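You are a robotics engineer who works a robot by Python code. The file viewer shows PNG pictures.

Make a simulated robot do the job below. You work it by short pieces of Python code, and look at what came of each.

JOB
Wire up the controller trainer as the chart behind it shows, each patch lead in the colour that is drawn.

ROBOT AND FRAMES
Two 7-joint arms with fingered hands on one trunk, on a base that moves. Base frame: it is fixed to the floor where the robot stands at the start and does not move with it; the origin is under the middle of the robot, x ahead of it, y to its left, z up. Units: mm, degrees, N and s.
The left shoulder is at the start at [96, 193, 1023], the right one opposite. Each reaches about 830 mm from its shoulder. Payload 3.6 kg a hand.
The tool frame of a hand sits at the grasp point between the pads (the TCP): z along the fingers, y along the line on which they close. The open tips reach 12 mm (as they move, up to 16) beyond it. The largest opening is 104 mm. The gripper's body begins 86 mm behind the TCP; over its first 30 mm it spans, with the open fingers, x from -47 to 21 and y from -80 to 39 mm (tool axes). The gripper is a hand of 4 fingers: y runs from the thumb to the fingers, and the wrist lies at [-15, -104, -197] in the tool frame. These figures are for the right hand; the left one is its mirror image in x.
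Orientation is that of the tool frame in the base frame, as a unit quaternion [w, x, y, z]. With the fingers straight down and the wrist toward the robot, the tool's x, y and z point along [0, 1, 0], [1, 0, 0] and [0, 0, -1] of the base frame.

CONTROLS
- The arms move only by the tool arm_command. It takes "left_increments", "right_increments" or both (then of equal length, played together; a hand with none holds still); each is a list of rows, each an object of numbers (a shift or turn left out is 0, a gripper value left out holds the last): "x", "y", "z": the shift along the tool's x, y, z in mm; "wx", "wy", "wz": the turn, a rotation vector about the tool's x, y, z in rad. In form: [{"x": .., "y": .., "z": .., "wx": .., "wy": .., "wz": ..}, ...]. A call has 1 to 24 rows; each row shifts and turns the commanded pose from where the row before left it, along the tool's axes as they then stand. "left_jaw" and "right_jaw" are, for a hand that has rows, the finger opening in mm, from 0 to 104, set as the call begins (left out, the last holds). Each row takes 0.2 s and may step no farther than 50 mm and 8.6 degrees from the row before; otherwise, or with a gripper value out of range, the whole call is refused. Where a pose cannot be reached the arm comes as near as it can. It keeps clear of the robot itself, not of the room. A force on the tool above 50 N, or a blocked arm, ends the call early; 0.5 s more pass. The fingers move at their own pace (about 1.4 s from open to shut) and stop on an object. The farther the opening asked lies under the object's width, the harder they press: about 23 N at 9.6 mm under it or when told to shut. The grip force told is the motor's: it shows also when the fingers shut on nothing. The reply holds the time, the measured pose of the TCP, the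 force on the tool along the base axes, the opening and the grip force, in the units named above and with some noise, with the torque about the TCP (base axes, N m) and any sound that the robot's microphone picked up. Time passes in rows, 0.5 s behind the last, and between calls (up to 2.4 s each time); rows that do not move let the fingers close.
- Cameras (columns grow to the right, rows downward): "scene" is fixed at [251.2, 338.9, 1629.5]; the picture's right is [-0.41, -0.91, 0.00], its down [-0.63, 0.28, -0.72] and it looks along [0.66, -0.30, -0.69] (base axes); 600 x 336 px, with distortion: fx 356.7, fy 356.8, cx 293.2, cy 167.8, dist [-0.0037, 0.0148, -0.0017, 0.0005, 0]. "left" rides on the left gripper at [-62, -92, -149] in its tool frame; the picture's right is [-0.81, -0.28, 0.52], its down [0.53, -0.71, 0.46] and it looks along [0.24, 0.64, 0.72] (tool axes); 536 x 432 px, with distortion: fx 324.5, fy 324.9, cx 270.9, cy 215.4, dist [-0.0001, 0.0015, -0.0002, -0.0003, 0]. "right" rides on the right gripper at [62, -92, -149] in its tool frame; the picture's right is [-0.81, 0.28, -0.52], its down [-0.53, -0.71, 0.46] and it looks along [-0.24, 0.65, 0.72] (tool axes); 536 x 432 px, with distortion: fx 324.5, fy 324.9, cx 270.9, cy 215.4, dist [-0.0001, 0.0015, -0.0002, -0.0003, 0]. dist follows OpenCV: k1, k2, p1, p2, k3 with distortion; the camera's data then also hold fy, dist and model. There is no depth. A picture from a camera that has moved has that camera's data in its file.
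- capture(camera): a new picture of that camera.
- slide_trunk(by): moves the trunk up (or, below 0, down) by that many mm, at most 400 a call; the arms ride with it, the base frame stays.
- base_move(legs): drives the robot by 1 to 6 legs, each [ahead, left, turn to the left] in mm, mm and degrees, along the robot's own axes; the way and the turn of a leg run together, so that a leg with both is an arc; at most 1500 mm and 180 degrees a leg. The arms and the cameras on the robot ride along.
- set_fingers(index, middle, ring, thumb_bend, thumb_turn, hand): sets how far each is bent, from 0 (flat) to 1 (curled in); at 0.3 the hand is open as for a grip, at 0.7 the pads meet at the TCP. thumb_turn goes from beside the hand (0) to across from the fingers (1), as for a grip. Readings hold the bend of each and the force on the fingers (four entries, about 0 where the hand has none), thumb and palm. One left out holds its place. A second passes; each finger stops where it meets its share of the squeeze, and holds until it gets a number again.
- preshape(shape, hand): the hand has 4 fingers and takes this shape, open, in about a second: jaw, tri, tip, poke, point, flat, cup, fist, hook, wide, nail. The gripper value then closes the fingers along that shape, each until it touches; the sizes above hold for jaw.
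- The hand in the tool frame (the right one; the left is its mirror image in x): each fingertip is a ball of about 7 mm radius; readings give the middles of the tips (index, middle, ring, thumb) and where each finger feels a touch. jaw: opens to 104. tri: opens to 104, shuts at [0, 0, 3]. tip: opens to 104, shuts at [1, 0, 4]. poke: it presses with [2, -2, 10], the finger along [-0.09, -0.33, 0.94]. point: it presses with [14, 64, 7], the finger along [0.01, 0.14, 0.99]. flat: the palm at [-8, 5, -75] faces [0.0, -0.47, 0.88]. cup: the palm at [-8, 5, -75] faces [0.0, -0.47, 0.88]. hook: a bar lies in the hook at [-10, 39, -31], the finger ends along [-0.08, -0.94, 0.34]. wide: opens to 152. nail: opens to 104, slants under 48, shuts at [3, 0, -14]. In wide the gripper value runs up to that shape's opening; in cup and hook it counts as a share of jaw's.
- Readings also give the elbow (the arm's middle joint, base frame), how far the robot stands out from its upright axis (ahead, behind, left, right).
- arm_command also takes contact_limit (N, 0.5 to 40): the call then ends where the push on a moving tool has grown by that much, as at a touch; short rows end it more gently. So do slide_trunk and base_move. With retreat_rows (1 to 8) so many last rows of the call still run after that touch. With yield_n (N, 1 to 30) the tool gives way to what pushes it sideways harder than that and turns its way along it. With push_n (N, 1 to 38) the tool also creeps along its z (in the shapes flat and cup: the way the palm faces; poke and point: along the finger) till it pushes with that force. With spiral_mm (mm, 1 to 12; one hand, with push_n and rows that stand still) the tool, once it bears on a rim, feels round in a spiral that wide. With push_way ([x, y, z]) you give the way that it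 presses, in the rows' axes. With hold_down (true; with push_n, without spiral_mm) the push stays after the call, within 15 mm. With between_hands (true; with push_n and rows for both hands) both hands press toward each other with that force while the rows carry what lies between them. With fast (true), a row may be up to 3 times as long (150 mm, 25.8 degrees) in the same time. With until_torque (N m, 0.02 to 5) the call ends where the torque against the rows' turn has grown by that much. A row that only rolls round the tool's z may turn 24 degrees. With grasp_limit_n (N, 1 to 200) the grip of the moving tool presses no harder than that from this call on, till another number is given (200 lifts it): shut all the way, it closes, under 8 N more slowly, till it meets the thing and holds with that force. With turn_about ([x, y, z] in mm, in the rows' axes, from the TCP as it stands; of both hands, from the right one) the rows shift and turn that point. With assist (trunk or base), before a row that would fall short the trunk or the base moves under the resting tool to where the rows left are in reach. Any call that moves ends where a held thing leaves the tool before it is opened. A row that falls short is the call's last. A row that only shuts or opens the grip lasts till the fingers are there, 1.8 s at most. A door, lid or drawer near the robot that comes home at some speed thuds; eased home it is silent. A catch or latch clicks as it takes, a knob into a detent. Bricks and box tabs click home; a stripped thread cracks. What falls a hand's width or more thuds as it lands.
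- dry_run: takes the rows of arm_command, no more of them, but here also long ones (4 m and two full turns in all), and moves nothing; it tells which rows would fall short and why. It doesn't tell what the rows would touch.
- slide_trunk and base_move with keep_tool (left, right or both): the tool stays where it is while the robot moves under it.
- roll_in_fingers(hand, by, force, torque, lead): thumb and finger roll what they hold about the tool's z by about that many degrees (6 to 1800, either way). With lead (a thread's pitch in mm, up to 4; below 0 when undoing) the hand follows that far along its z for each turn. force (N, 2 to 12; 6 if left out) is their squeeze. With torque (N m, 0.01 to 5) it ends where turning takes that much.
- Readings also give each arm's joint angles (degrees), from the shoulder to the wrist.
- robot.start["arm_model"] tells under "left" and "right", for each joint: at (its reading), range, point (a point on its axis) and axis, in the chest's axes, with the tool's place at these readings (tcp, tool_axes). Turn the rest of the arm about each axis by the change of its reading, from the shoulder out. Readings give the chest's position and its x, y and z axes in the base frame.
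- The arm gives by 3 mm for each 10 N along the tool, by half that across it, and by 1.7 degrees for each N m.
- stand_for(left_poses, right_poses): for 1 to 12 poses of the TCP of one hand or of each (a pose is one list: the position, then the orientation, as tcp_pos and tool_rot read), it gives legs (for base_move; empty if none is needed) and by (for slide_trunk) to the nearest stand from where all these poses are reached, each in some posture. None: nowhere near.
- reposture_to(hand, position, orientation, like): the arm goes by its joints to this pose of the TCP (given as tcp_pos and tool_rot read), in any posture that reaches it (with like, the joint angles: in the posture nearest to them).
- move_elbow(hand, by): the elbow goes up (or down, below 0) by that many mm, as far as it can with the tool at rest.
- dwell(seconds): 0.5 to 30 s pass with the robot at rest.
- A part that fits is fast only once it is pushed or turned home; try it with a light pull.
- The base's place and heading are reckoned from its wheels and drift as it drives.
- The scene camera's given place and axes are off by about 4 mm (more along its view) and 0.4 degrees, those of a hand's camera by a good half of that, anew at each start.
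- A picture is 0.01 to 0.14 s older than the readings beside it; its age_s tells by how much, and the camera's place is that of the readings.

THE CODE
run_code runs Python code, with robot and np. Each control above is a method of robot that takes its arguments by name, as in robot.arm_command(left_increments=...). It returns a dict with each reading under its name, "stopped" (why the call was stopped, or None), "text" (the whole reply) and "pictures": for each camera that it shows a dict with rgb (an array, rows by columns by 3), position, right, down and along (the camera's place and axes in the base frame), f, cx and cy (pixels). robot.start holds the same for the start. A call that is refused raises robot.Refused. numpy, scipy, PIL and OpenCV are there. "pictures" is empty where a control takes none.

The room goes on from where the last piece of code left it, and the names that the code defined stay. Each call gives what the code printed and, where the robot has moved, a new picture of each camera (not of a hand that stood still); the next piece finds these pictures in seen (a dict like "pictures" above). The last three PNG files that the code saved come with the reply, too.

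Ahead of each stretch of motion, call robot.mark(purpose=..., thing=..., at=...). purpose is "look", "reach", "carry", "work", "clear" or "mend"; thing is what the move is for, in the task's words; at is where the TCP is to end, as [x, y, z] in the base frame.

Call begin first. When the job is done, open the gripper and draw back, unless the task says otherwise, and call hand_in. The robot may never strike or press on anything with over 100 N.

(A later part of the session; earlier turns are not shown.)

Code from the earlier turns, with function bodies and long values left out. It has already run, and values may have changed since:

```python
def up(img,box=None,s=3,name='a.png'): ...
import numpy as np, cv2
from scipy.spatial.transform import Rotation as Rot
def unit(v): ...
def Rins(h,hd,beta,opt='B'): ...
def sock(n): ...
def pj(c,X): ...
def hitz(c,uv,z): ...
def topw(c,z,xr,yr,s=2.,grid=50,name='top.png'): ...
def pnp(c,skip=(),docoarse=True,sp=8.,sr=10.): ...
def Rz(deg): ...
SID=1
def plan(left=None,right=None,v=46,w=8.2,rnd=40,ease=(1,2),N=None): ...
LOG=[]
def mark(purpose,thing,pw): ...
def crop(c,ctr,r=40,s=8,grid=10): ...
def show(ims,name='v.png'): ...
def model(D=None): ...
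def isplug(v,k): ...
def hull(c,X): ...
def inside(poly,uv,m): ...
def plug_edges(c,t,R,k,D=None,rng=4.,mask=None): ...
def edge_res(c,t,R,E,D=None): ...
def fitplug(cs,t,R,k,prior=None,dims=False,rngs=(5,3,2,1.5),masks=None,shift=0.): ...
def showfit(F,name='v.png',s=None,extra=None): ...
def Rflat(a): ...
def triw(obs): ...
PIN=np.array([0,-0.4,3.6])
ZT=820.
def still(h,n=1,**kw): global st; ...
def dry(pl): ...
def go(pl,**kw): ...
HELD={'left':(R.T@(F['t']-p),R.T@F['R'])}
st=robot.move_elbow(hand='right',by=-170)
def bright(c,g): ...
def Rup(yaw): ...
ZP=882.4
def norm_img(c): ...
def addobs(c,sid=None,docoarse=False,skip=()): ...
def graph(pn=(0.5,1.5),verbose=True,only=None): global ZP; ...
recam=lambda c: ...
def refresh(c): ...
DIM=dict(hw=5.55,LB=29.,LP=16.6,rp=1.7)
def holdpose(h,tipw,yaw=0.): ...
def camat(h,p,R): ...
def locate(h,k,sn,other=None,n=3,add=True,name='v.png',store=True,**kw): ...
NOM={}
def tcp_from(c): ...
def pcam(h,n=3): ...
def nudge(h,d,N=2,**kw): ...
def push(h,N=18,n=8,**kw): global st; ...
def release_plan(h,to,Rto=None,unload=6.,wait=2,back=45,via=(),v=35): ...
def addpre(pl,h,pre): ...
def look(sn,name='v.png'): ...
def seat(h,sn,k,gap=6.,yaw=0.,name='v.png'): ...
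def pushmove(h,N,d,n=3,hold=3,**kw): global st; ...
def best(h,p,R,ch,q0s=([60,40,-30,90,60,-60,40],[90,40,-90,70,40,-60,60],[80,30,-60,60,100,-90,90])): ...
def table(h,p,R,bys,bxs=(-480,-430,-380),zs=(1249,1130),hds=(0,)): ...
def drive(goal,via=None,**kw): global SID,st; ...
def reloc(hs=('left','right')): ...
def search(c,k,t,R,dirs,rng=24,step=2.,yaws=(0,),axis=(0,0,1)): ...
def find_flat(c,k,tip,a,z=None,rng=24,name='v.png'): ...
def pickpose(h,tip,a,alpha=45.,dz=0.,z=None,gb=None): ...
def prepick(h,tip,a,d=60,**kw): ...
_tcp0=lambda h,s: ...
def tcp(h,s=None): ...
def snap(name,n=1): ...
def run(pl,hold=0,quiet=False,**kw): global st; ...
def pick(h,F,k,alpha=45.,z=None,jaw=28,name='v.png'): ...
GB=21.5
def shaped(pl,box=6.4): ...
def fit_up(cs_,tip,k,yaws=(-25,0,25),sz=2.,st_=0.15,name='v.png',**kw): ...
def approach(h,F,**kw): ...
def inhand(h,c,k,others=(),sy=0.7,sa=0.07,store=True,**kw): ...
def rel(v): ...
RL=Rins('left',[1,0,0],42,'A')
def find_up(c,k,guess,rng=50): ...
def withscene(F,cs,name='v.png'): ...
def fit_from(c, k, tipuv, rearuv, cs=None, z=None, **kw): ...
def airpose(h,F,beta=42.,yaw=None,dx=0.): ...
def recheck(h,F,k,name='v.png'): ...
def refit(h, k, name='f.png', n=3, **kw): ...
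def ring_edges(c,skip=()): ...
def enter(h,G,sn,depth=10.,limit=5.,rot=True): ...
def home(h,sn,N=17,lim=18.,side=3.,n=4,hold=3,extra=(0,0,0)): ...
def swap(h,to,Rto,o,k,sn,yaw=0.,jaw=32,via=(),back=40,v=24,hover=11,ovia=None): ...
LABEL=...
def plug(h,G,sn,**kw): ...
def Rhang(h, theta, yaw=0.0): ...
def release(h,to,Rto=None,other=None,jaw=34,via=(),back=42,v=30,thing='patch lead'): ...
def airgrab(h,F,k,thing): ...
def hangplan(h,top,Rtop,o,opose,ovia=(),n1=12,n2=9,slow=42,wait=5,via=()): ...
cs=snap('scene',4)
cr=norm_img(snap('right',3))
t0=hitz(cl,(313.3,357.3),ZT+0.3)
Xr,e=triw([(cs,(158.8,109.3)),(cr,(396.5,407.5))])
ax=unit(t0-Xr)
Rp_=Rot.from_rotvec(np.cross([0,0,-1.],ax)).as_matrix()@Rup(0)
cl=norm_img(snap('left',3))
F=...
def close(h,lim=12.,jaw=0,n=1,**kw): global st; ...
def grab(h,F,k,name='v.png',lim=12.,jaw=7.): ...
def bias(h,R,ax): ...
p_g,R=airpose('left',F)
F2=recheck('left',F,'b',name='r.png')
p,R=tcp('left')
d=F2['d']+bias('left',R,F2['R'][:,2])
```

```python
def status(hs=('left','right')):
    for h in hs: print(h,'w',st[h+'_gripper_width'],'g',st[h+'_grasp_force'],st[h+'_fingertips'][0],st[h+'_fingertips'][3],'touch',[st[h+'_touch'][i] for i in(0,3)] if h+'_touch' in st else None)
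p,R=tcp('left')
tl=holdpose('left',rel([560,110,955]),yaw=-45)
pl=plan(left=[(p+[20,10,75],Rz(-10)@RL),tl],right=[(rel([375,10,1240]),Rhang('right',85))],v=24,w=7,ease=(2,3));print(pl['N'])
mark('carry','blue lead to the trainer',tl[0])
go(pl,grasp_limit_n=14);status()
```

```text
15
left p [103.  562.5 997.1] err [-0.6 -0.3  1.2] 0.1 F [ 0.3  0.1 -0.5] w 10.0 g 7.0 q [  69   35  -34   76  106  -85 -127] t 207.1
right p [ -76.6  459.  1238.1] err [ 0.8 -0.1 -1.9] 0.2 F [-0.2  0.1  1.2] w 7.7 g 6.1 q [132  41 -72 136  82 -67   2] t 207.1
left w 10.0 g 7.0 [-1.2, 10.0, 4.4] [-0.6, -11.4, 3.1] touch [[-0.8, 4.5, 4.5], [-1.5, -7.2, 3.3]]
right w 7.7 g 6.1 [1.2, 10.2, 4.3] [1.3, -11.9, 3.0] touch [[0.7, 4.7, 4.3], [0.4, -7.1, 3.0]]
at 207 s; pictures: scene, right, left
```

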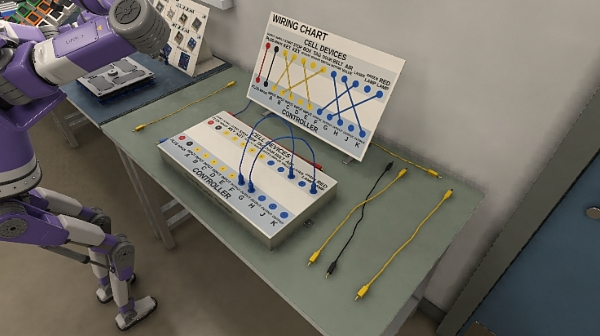

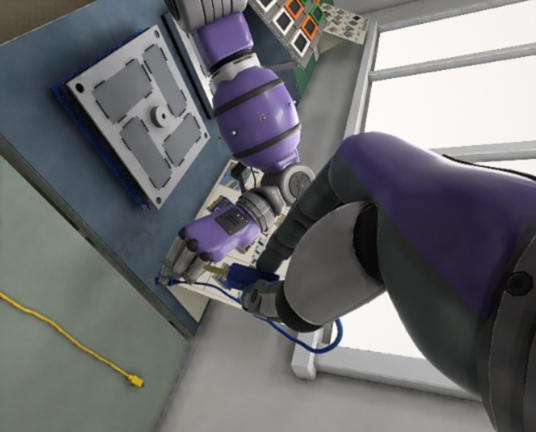

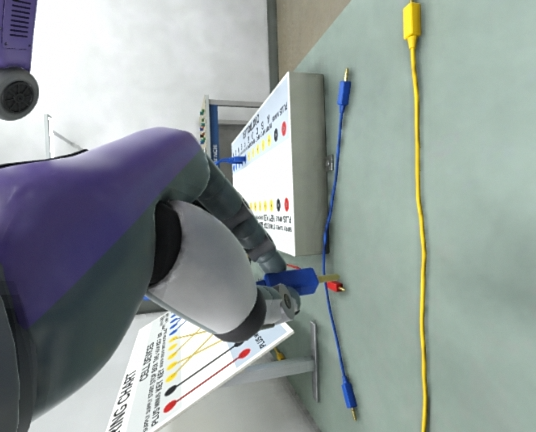

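```python
tr=holdpose('right',rel([412,15,948]),yaw=-10)
pl=plan(right=[(rel([415,25,1120]),Rz(-5)@Rhang('right',88)),tr],v=30,ease=(1,3));go(pl);status()
```

```text
right p [-41.1 466.2 987.8] err [1.4 0.3 1.1] 0.3 F [ 0.4  0.6 -0.1] w 8.7 g 6.6 q [  97   31 -105  139    6  -77   21] t 209.7
left w 10.0 g 7.5 [-1.2, 10.0, 4.4] [-0.6, -11.4, 3.1] touch [[-0.5, 4.9, 3.6], [-1.2, -7.4, 2.4]]
right w 8.7 g 6.6 [1.2, 10.2, 4.3] [1.3, -11.9, 3.0] touch [[0.8, 6.0, 3.4], [0.5, -6.3, 2.7]]
at 210 s; pictures: scene, right
```

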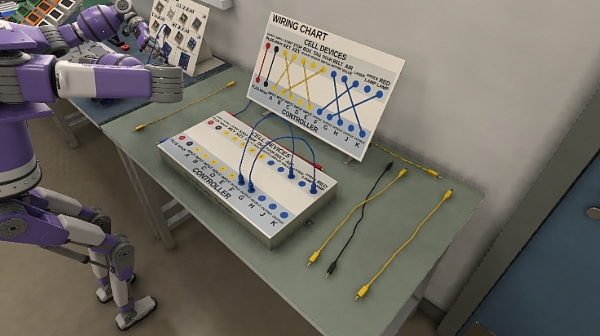

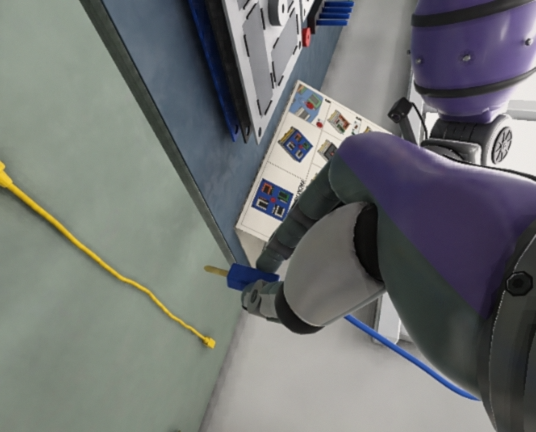

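```python
mark('carry','blue lead to AIR VALVE socket',sock('T8')+[0,0,50])
drive([-528,-112,0]);reloc();status()
GL=refit('left','b',name=None)
def hover(h,k,sn,yaw,other,v=22,above=(0,10,25),hv=11):
    tg=holdpose(h,sock(sn)+[0,0,hv],yaw=yaw);mark('carry','lead to socket '+LABEL[sn],tg[0])
    go(plan(**{h:[(tg[0]+np.array(above),tg[1]),tg]},v=v,rnd=20,ease=(1,3)),hold=1)
    return locate(h,k,sn,other=other)
G=hover('left','b','T8',-45,'right')
```

```text
drive None [-530.1 -134.2    0.1] t 216.3 []
left (10, array([ 0.5, 13.5,  0.1, -0.4, -0.8,  8.8]), np.float64(0.11))
right (19, array([ 2.3, 12.7, -0.2, -2.1,  0.3,  9.1]), np.float64(0.19))
{5: array([1041.09,  138.56,  -69.9 ])} chi [1.6, 2.3]
base [-527.7 -124.1    0.5]
left w 6.9 g 2.0 [-1.2, 10.0, 4.4] [-1.1, -12.1, 3.1] touch [[-1.2, 4.9, 4.0], [-1.6, -6.9, 2.6]]
right w 7.9 g 6.6 [1.2, 10.2, 4.3] [0.9, -13.0, 3.1] touch [[0.5, 4.8, 4.1], [1.2, -7.1, 2.7]]
left tip in hand [-32.   -2.3  26.4] beta 58.5 skew -1.8 (tips 0.2) roll -2.5 pinch in plug [ -3.2  -0.  -21.6] [89] [107] tipW [ 26.8  -1.8 954.6] axis [-0.16  0.12]
left p [  53.9 -108.   932.5] err [-1.3 -1.3  0.3] 0.2 F [-0.8  0.5  0.7] w 4.2 g 0.5 q [  64   21  -35   68  100  -72 -142] t 218.6
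left tip in hand [-33.1  -3.4  24.9] beta 63.3 skew -3.9 (tips -0.5) roll -4.0 pinch in plug [ -4.4  -0.8 -22.5] [82, 44] [94, 46] tipW [  58.1 -109.7  892.2] axis [-0.04  0.09]
  rings 7 own ring seen True rms 0.19 socket shift [-2.1 -0.6  0.9] tip-socket [ 0.15  0.91 11.2 ] tilt 5.3
at 219 s; pictures: scene, right, left, v.png
```

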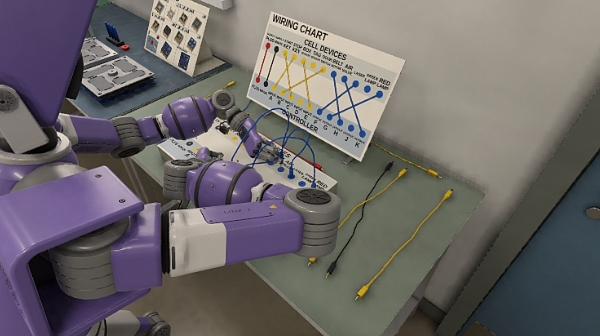

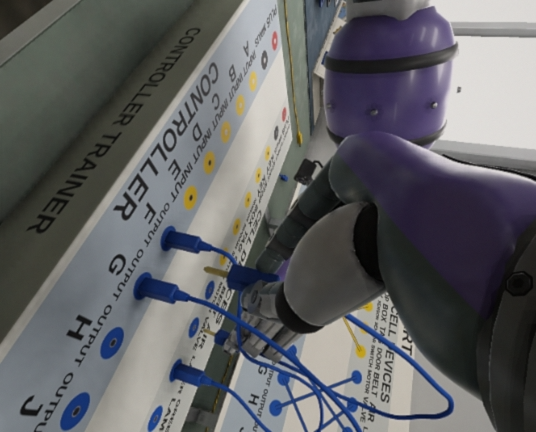

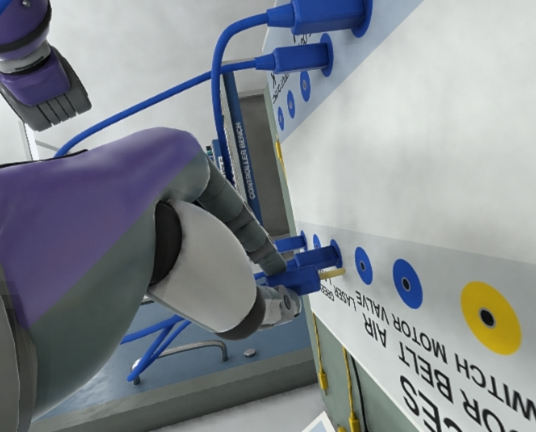

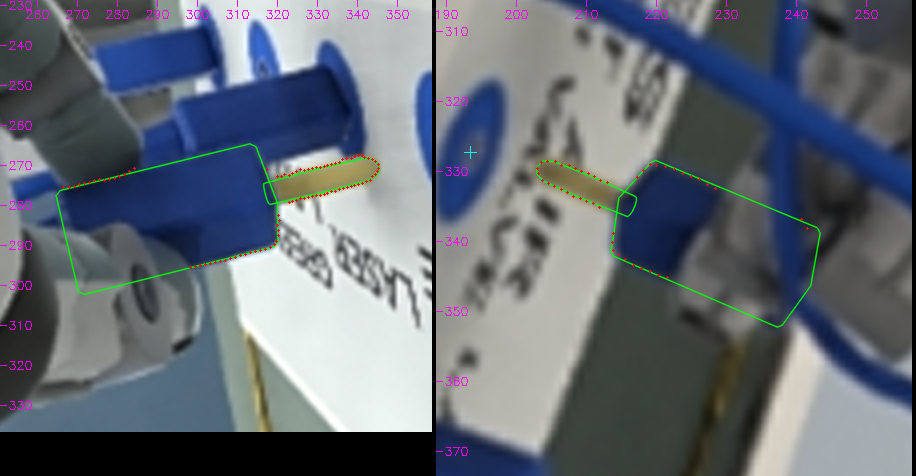

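```python
close('left',10.,0);G=locate('left','b','T8',other='right',add=False)
p,R=holdpose('left',sock('T8'),-45);print('camera height at entry',(p+R@NOM['left'][0])[2]-ZP)
```

```text
close None w 2.8 g 9.8 tips [-1.9, 9.8, 4.5] [-0.4, -12.9, 2.6] [0.66, 0.98, 0.99, 0.68, 1.0] [11.3, 0.1, 0.0, 0.1, 11.3, 0.0] t 219.6
left tip in hand [-33.7  -4.2  24.2] beta 64.5 skew -4.8 (tips 0.6) roll 2.7 pinch in plug [ -4.6  -0.4 -21.7] [81, 43] [95, 46] tipW [  58.  -108.2  892. ] axis [-0.04  0.11]
  rings 7 own ring seen True rms 0.19 socket shift [-2.1 -0.5  0.8] tip-socket [ 0.11  2.29 11.14] tilt 6.7
camera height at entry 41.5209603317046
at 220 s; pictures: scene, v.png
```

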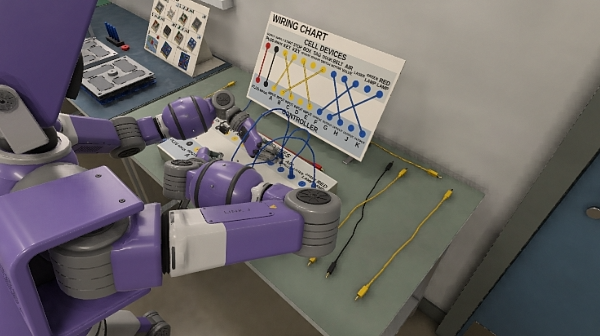

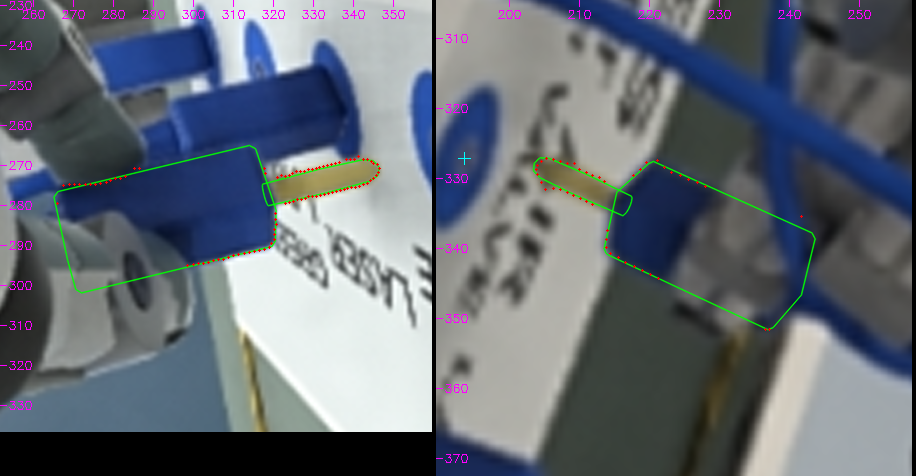

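```python
mark('work','plug into socket AIR VALVE',tcp('left')[0]-[0,0,26])
d=enter('left',G,'T8',depth=9.5);look('T8')
```

```text
tip now [-0.6  0.6 -8.5] F [ 0.1 -1.   1.6] w 4.0 10.4 [-1.9, 9.8, 4.5] [0.5, -12.4, 2.9] t 221.7
at 222 s; pictures: scene, left, v.png
```

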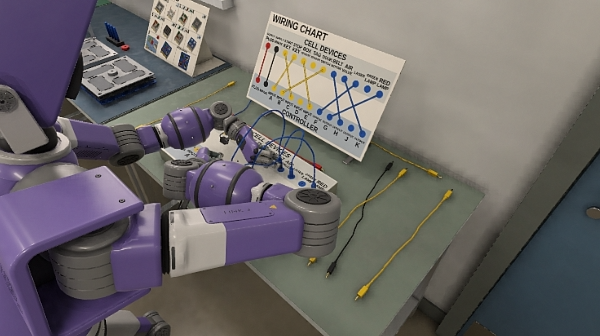

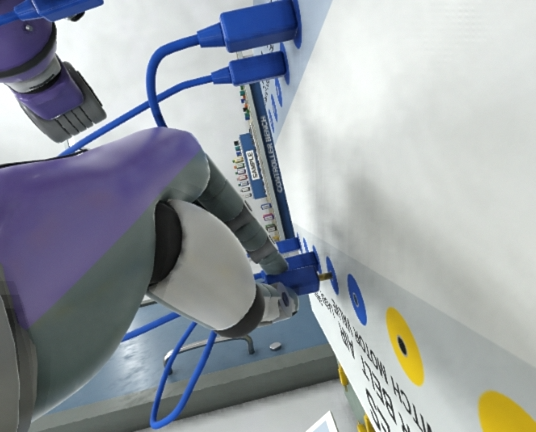

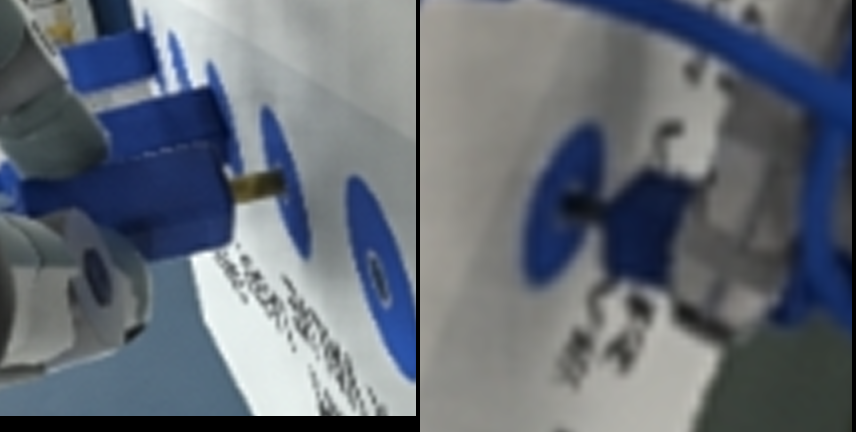

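```python
def socknom(h,sn):
    c=norm_img(snap(h,2));cP=pnp(c,skip=(sn,),docoarse=False,sp=1.0,sr=2.5);return c['pos']+c['R']@cP['R'].T@(sock(sn)-cP['pos'])
def regrip(h,sn,yaw,gap=8.,beta=44.):
    s=socknom(h,sn);R=Rz(yaw)@Rins(h,[1,0,0],beta,'A');tgt=s+[0,0,gap+GB]-R@PIN
    pl=plan(**{h:[(tgt,R)]},v=10,w=6,ease=(0,1));run(addpre(pl,h,[dict(x=0.)]),hold=1,**{h+'_jaw':22})
    s=socknom(h,sn);p,R=tcp(h);print('pinch-socket',(p+R@PIN-s).round(1))
regrip('left','T8',-45);look('T8')
```

```text
left p [  57.5 -110.1  910. ] err [ 1.1 -0.7 -2.7] 0.2 F [-1.2  1.  -0.5] w 22.2 g 0.1 q [  71   18  -43   61   94  -75 -131] t 224.4
pinch-socket [ 0.8 -0.7 28. ]
at 225 s; pictures: scene, left, v.png
```

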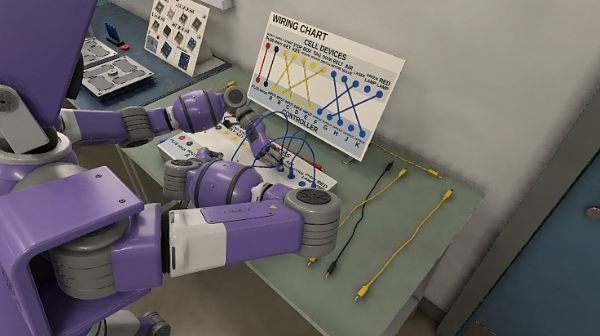

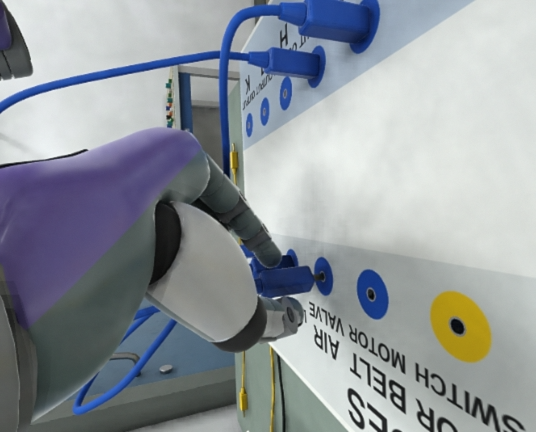

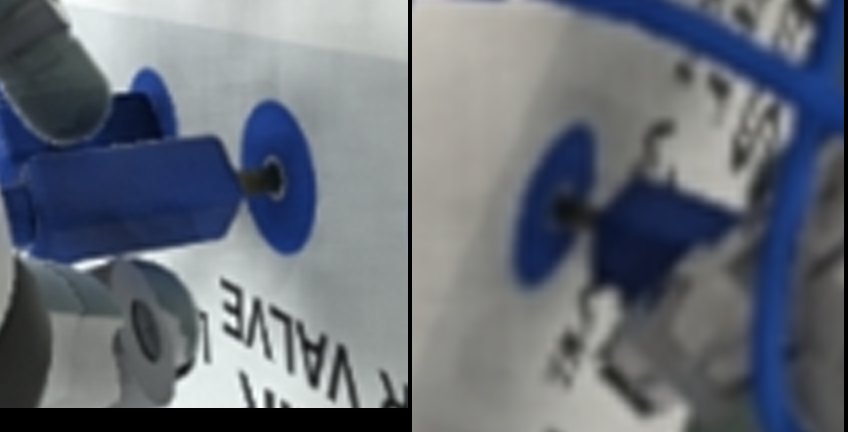

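```python
F=seat('left','T8','b',gap=7,yaw=-45,name='f.png')
```

```text
gap 8.5 top leans [ 0.01 -0.04] yaw -42 [58, 22] tips [array([-12.9, -15.1,  26.1]), array([11.3, 11.4, 26.1])] M on tool at socket [-0.07 -0.04 -0.03]
at 225 s; pictures: f.png
```

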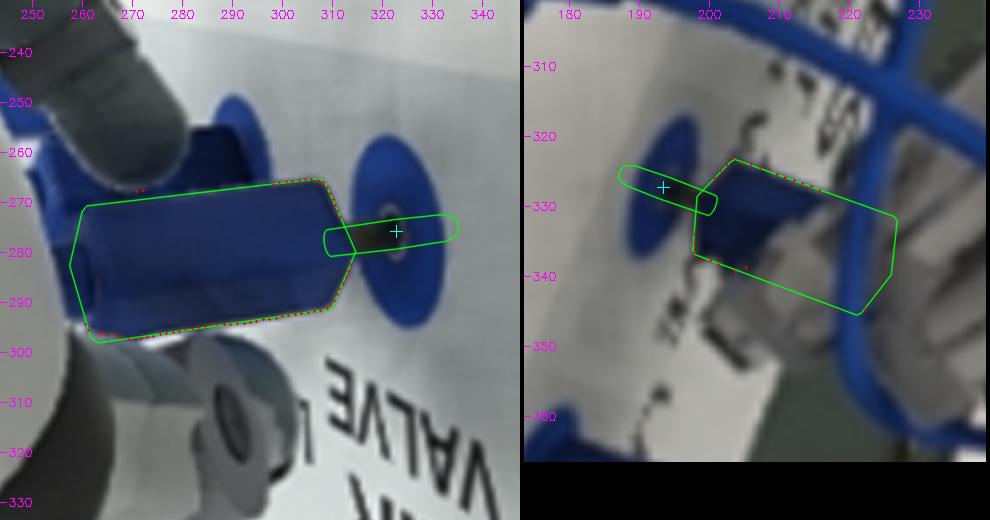

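```python
close('left',18.,0);home('left','T8');status()
```

```text
close None w 4.6 g 18.2 tips [-1.5, 8.2, 4.4] [0.7, -13.1, 2.7] [0.68, 0.97, 0.99, 0.66, 1.0] [18.0, 0.0, 0.1, 0.0, 17.1, 0.0] t 226.2
None ['heard: snap']
moved [  0.1   1.5 -10.1] turn 0.7 F [-5.1 -0.8 13.6] T [-0.09 -0.    0.01] w 4.3 17.5 [-1.4, 9.5, 5.2] [0.9, -11.7, 1.6] t 228.2
left w 4.3 g 17.5 [-1.4, 9.5, 5.2] [0.9, -11.7, 1.6] touch [[-0.7, 4.8, 4.9], [0.7, -6.8, 2.2]]
right w 9.1 g 6.3 [1.2, 10.2, 4.3] [0.9, -12.0, 3.5] touch [[1.1, 4.4, 3.4], [1.3, -6.9, 3.3]]
at 228 s; pictures: scene, left, v.png
```

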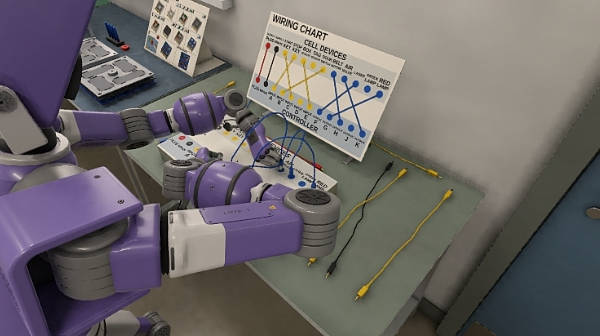

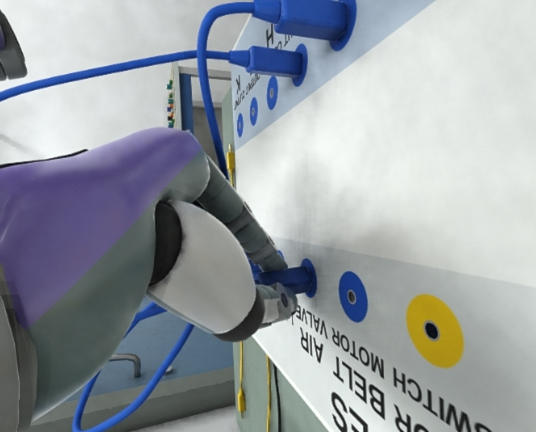

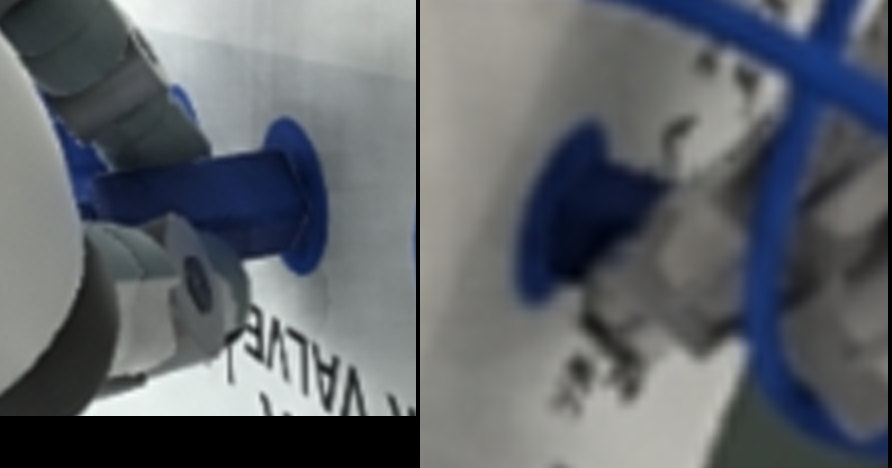

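```python
Rto=Rz(-45)@RL
for to in([20,10,965],[30,-20,960]): print(pj(camat('left',np.array(to,float),Rto),sock('B11')+[0,0,20]))
G=swap('left',[25,0,965],Rto,'right','b','B11',ovia=lambda tg:[(tg[0]+[-50,25,50],tg[1]),(tg[0]+[-5,0,28],tg[1])])
```

```text
[247.14 178.97]
[250.51 168.5 ]
right tip in hand [31.   0.5 25.3] beta 59.1 skew 0.7 (tips 2.4) roll -1.5 pinch in plug [ -3.   -0.8 -20.1] [98] [107] tipW [-117.4 -103.1  949.3] axis [-0.12 -0.01]
['right hand out of reach, approached as far as the arm can: row 7 (row 7: joint 4 at its end (1 is at the shoulder); short by 24.0 mm and 3.0 degrees)']
left p [ 30.  -65.9 925.1] err [  5.  -65.9 -39.9] 1.7 F [ 1.2 -0.1  0. ] w 33.8 g 0.1 q [  67   27  -40   74   96  -78 -127] t 230.1
right p [-114.1 -160.6  986. ] err [-48.3  81.4  55.4] 5.8 F [ 0.2  0.3 -0.4] w 9.3 g 6.2 q [  98   49 -110  144   -4  -61   17] t 230.1
right tip in hand [30.9  0.8 26.2] beta 60.0 skew 0.3 (tips 2.0) roll -0.3 pinch in plug [ -4.4  -1.5 -20.4] [102, 81] [110, 92] tipW [-110.3 -162.6  944.3] axis [-0.08 -0.02]
  rings 19 own ring seen True rms 0.26 socket shift [-0.9 -0.2 -2. ] tip-socket [-49.4   79.64  66.33] tilt 4.5
at 230 s; pictures: scene, right, left, v.png
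```

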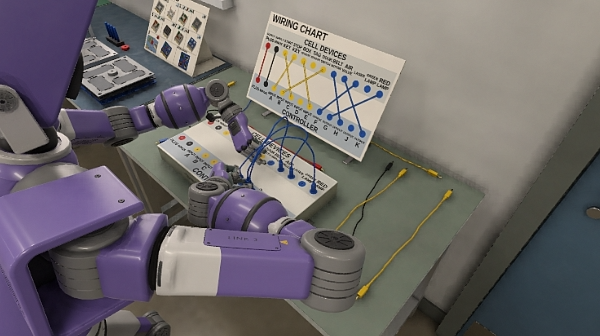

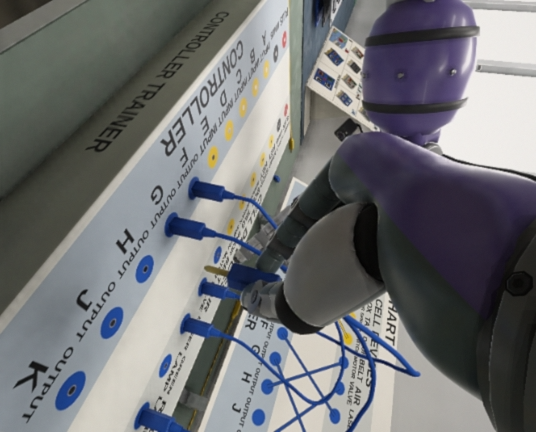

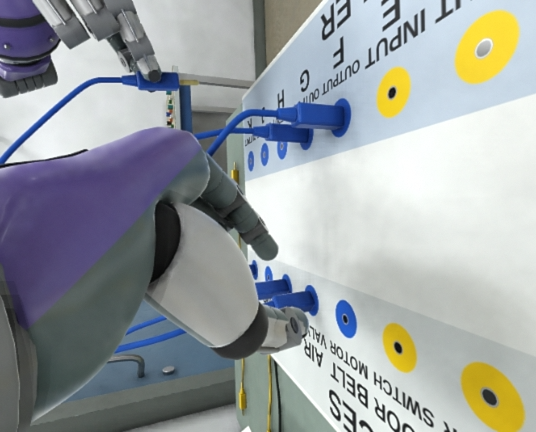

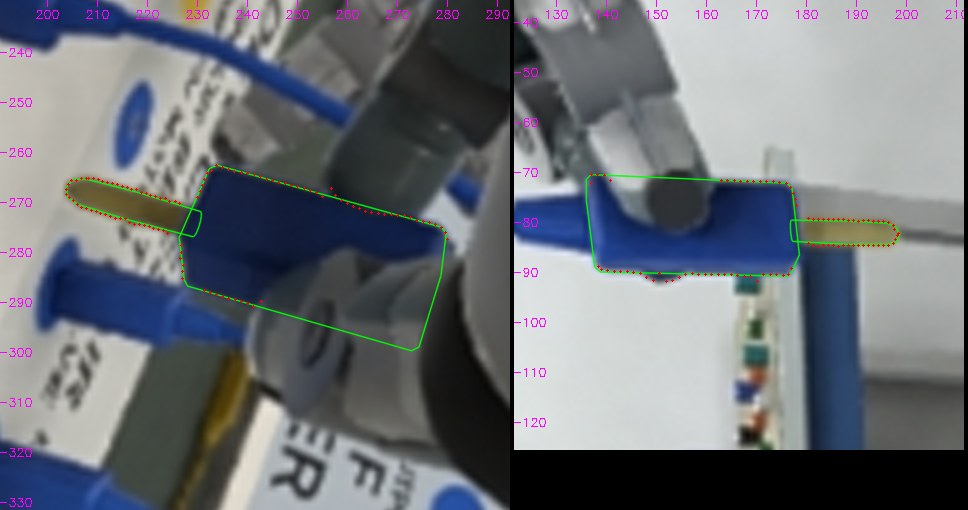

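```python
G=hover('right','b','B11',0,'left',above=(0,15,20))
```

```text
right p [ -66.6 -241.   928.9] err [ 0.6  1.6 -2. ] 0.3 F [0.3 0.5 0.1] w 9.3 g 6.6 q [  89   65 -109  128  -27  -29   24] t 232.2
right tip in hand [30.6  1.3 26.7] beta 59.3 skew 1.0 (tips 2.7) roll 1.4 pinch in plug [ -4.5  -1.6 -20.5] [86, 36] [94, 39] tipW [ -58.1 -240.1  890.3] axis [0.02 0.01]
  rings 12 own ring seen True rms 0.45 socket shift [-0.3  0.5 -1.4] tip-socket [ 2.23  1.46 11.66] tilt 1.1
at 232 s; pictures: scene, right, v.png
```

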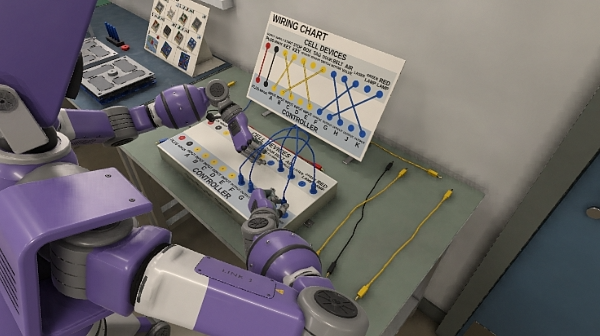

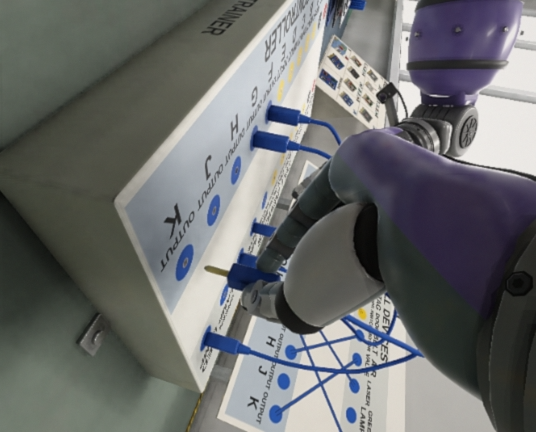

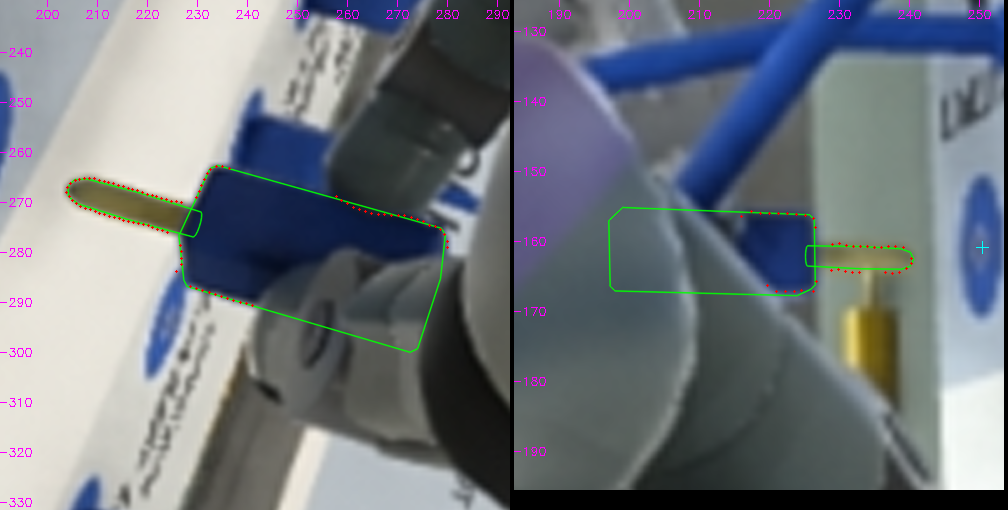

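```python
plug('right',G,'B11');status()
```

```text
tip now [-0.  -0.2 -7.7] F [-1.5  0.2  3.5] w 7.4 12.4 [1.2, 10.2, 4.3] [0.2, -12.0, 3.1] t 233.9
None ['heard: snap']
moved [ -3.2  -0.9 -11.7] turn 0.4 F [-3.6  0.3 13.9] T [ 0.1  -0.07  0.  ] w 6.9 18.3 [1.2, 10.2, 4.3] [0.6, -10.5, 2.6] t 235.7
left w 33.8 g 0.1 [-0.7, 23.4, 3.7] [-0.1, -24.6, 3.3] touch None
right w 6.9 g 18.3 [1.2, 10.2, 4.3] [0.6, -10.5, 2.6] touch [[0.8, 5.5, 4.5], [0.3, -6.6, 2.9]]
at 236 s; pictures: scene, right, v.png
```

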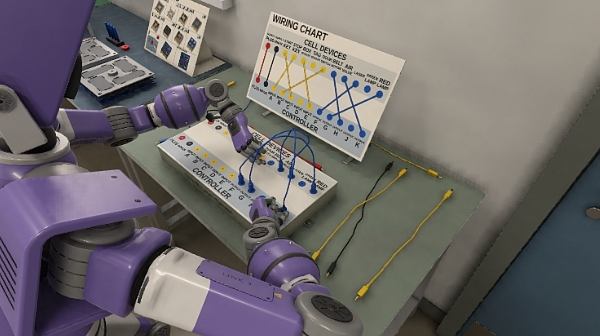

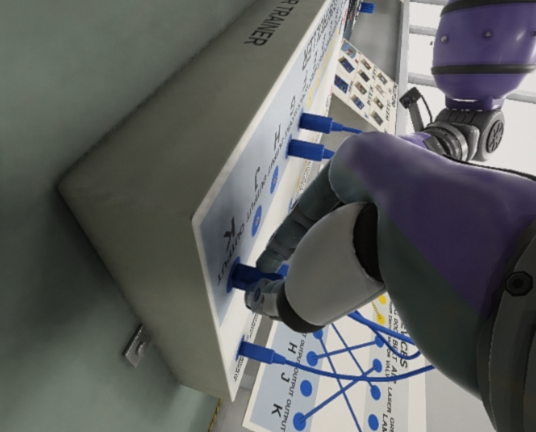

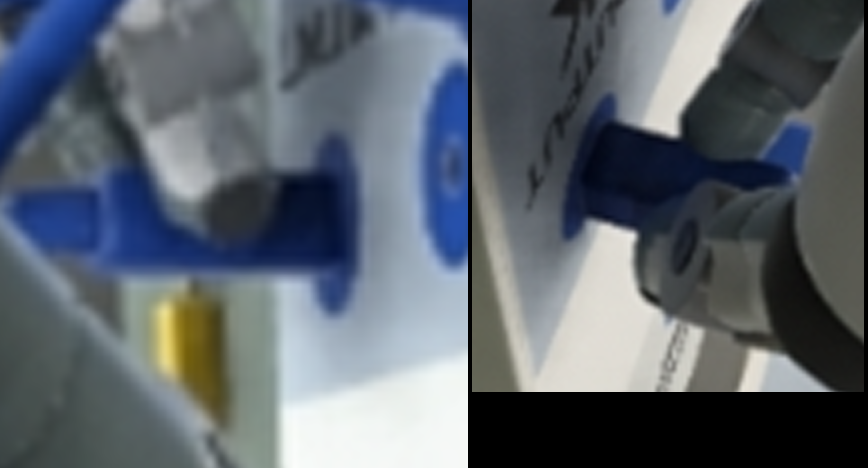

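```python
release('right',[-118,-225,935],Rins('right',[1,0,0],45,'A'),other=[([5,30,950],Rz(-42)@RL),([-30,120,975],Rz(-25)@RL)],thing='blue lead AIR VALVE to K',back=40)
cs=snap('scene',3);up(cs['rgb'],(200,90,350,240),6,'s.png')
```

```text
left p [-28.1 118.6 976.8] err [ 1.9 -1.4  1.8] 0.2 F [-1.1  0.2 -0.1] w 33.8 g 0.0 q [  48   57  -22   97  106  -71 -115] t 238.5
right p [-117.6 -226.5  935.6] err [ 0.4 -1.5  0.6] 0.4 F [-0.7 -0.6 -0.4] w 37.5 g 0.0 q [ 101   66 -116  137    5  -31   11] t 238.5
at 239 s; pictures: scene, right, left, s.png
```

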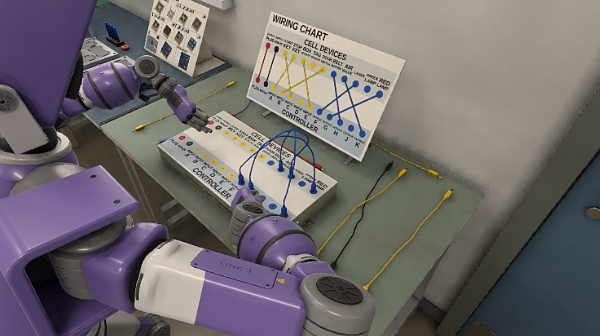

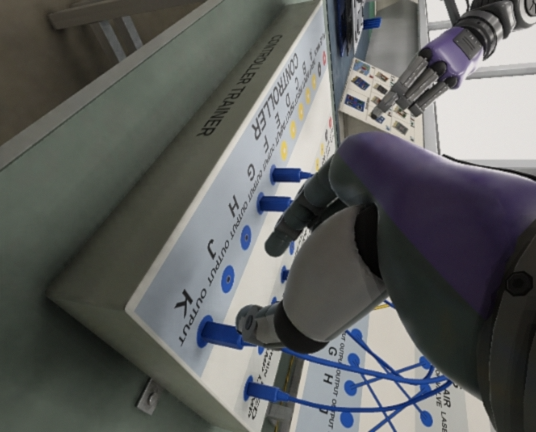

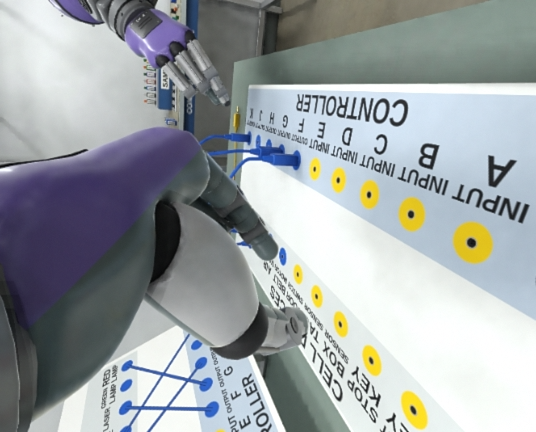

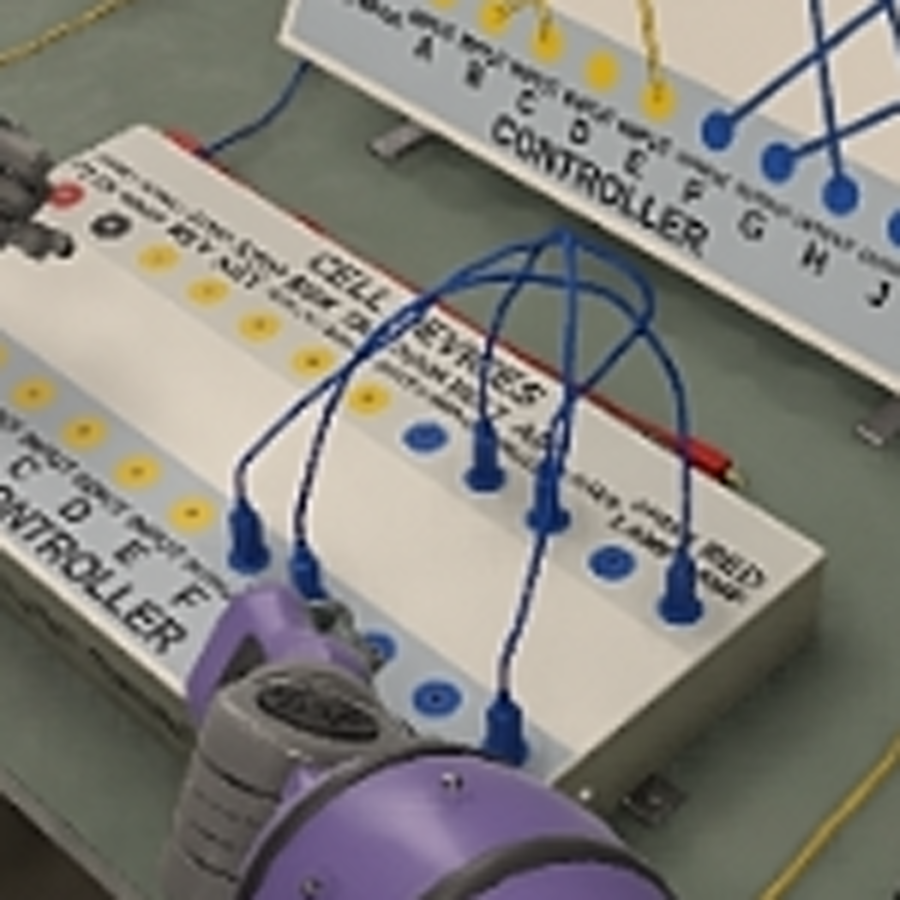

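```python
mark('reach','last blue lead',[-75,345,880])
drive([-450,410,0],via=[[-535,90,0]]);reloc()
cl=norm_img(snap('left',3));topw(cl,ZT+6,(-160,120),(250,520),3,20,'top.png')
```

```text
drive None [-449.3  412.3   -0.6] t 243.8 []
left (12, array([-2.3, -2.2,  0.3,  0.7,  0.7,  3.7]), np.float64(0.17))
right (2, array([ 1.3, -3.1, -3.1, -0.7, -8.3,  3.2]), np.float64(0.08))
{6: array([1043.26,  140.62,  -70.15])} chi [1.0, 3.4]
base [-449.9  407.6   -0.3]
at 244 s; pictures: scene, right, left, top.png
```

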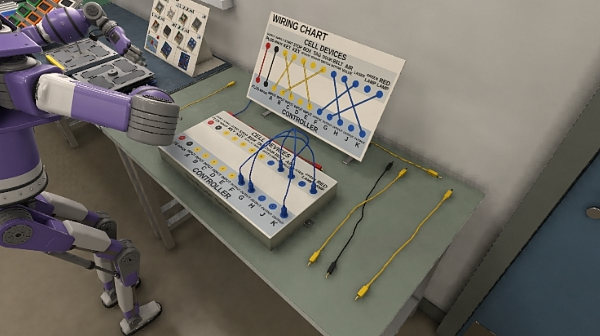

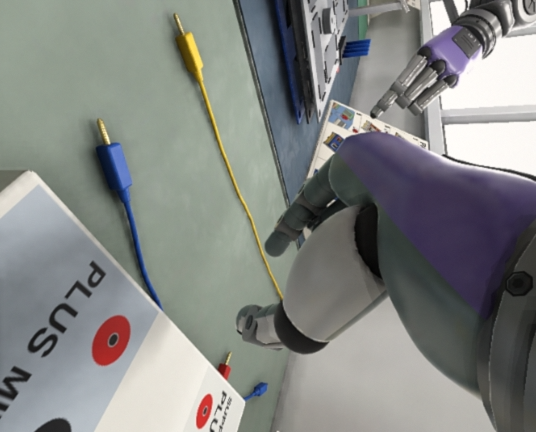

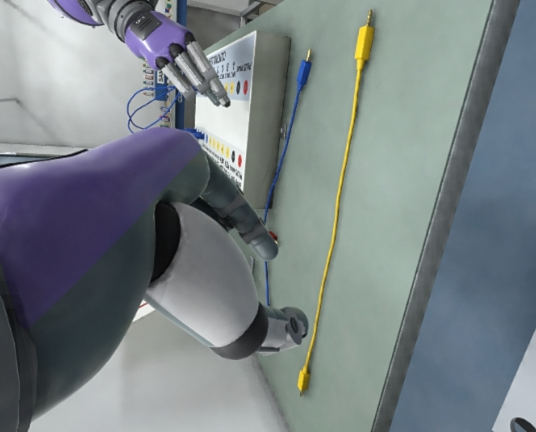

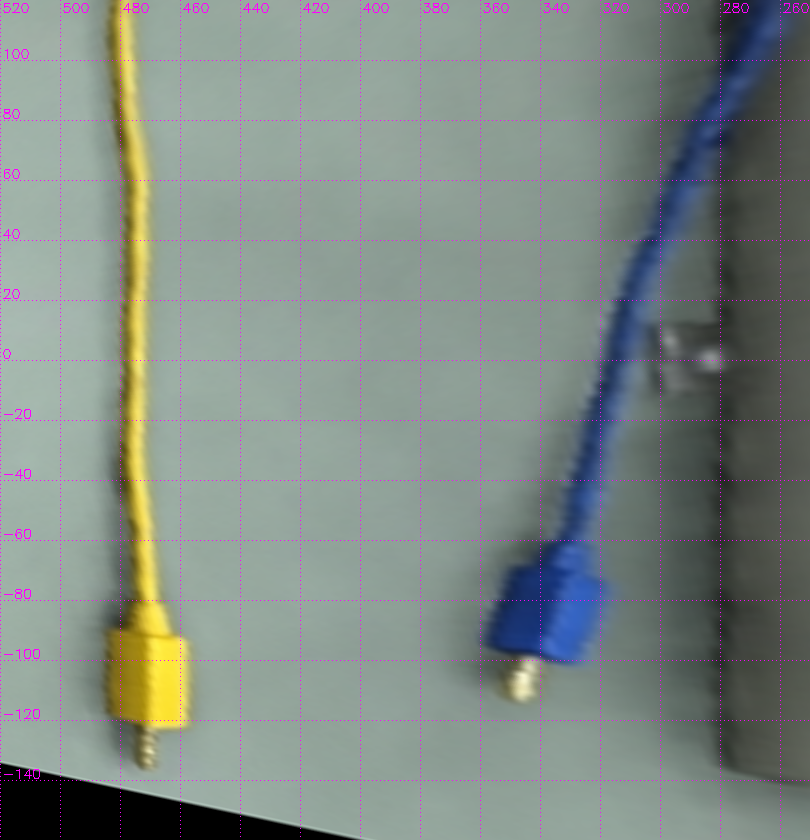

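```python
cr=norm_img(snap('right',3));F=find_flat(cr,'b',[-114,347],[-0.97,0.22,0],rng=10,name=None)
a=Rz(5)@F['R'][:,2];tg=prepick('right',F['tip'],a,alpha=41)
pl=plan(right=[(tg[0]+[5,10,65],Rhang('right',35)),tg],left=[([-60,600,960],Rz(-12)@RL)],v=36,ease=(1,3))
mark('reach','near plug of the last blue lead',pickpose('right',F['tip'],a)[0])
go(pl,hold=1,right_jaw=40)
cr=norm_img(snap('right',3));F=find_flat(cr,'b',F['tip'],F['R'][:,2],rng=8)
```

```text
score 0.97 tip [-113.7  350.6  825.7] dir 159.2 [117] [121]
left p [-60.8 598.  959.2] err [-0.8 -2.  -0.8] 0.2 F [-0.4 -0.3  0. ] w 33.8 g 0.0 q [  8  79  -9 133  91 -31 -87] t 246.9
right p [-67.  308.2 881.9] err [-0.1  1.3  0.7] 0.1 F [ 0.1 -0.6 -0.8] w 41.1 g 0.0 q [  97   43 -108   83  144  -60  -50] t 246.9
score 0.96 tip [-115.5  348.9  825.7] dir 159.2 [90] [94]
at 247 s; pictures: scene, right, left, v.png
```

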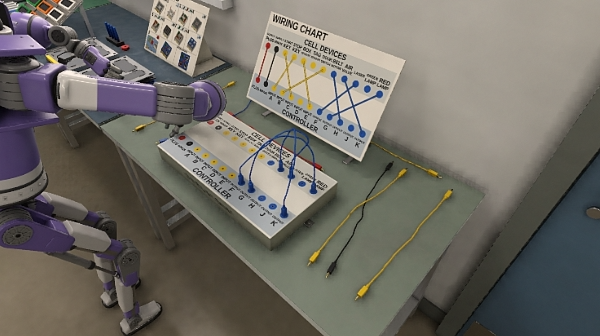

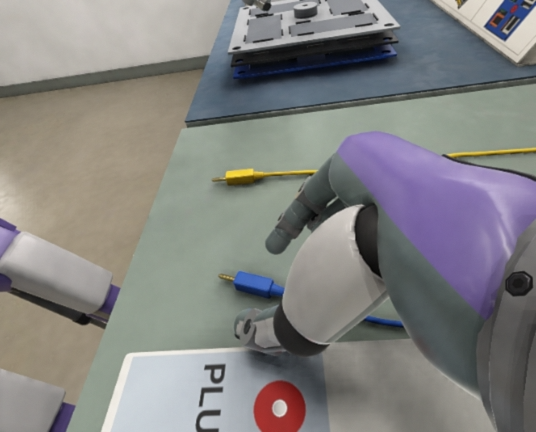

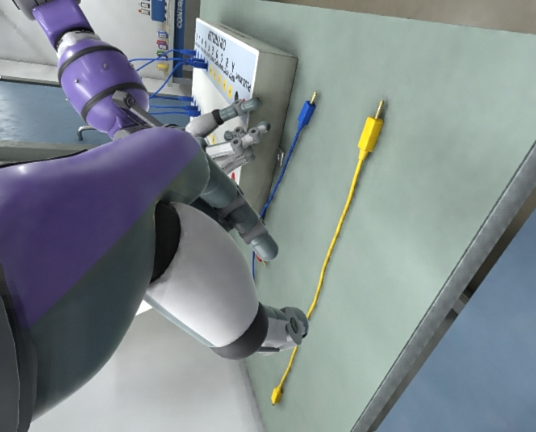

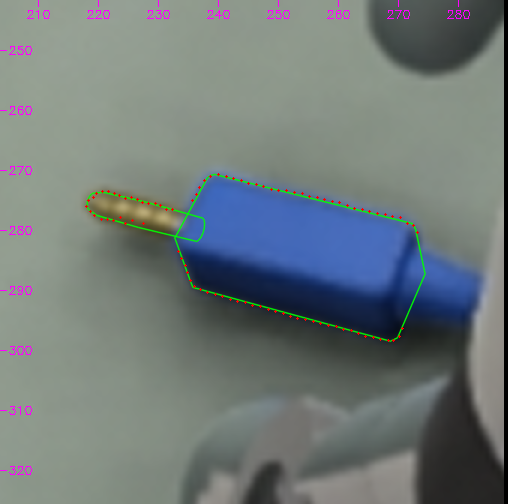

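```python
def pick(h,F,k,alpha=45.,z=None,jaw=26,name='v.png',skew=0.,guard=7.,lim=20.):
    ax=F['R'][:,2];g=F['tip']-(DIM['LP']+GB)*ax;a=Rz(skew)@ax
    p_g,R=pickpose(h,g+(DIM['LP']+GB)*a,a,alpha,z=z)
    go(plan(**{h:[(p_g+[0,0,guard+9],R),(p_g+[0,0,guard],R)]},v=22,rnd=8,ease=(0,2)),**{h+'_jaw':jaw})
    snap(h);p,_=tcp(h);run(plan(**{h:[(p_g+[0,0,4],R),(p_g-[0,0,3],R)]},v=2.5 if guard<10 else 4,ease=(0,0),rnd=0),contact_limit=2.5)
    p,R=tcp(h);tch=st.get(h+'_touch');print('touch',[None if t is None else (p+R@np.array(t)).round(1) for t in tch] if tch else None,'tips',[(p+R@np.array(st[h+'_fingertips'][i])).round(1) for i in(0,3)])
    if p[2]>p_g[2]+2: print('stopped high');return None
    close(h,lim);c=norm_img(snap(h,2));p,R=tcp(h);HELD[h]=(R.T@(F['t']-p),R.T@F['R'])
    G=inhand(h,c,k,sa=0.15);showfit(G,name);return G
cr=norm_img(snap('right',3));F=find_flat(cr,'b',F['tip'],F['R'][:,2],rng=4,name=None)
G=pick('right',F,'b',alpha=41,skew=6,guard=22)
```

```text
score 0.98 tip [-115.5  348.9  825.7] dir 159.2 [91] [95]
right p [-77.9 335.9 851.9] err [-0.4  0.8 -1.8] 0.5 F [ 0.5  0.7 -0.3] w 26.9 g 0.1 q [  90   38 -106   80  141  -57  -51] t 248.2
STOPPED stopped in row 7 (right hand): the force on the tool changed by as much as was asked; the 
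right p [-76.1 337.  832.1] err [1.3 1.8 3.4] 0.3 F [-0.6 -0.4  1.2] w 26.9 g 0.1 q [  87   36 -105   76  141  -58  -53] t 250.3
touch [None, None, None, array([-84.2, 314.6, 819.8])] tips [array([-74. , 357.3, 828.9]), array([-83.6, 317.4, 829.4])]
close None w 11.5 g 9.5 tips [0.5, 10.6, 2.9] [0.2, -10.8, 2.5] [0.67, 0.96, 0.98, 0.67, 1.0] [8.0, 0.1, 0.0, 0.0, 8.1, 0.1] t 252.0
right tip in hand [27.9  1.6 28.8] beta 49.0 skew 1.1 (tips 2.5) roll -1.7 pinch in plug [ -1.7  -0.9 -21.3] [85] [96] tipW [-115.2  347.9  828.7] axis [-0.96  0.27]
at 252 s; pictures: scene, right, v.png
```

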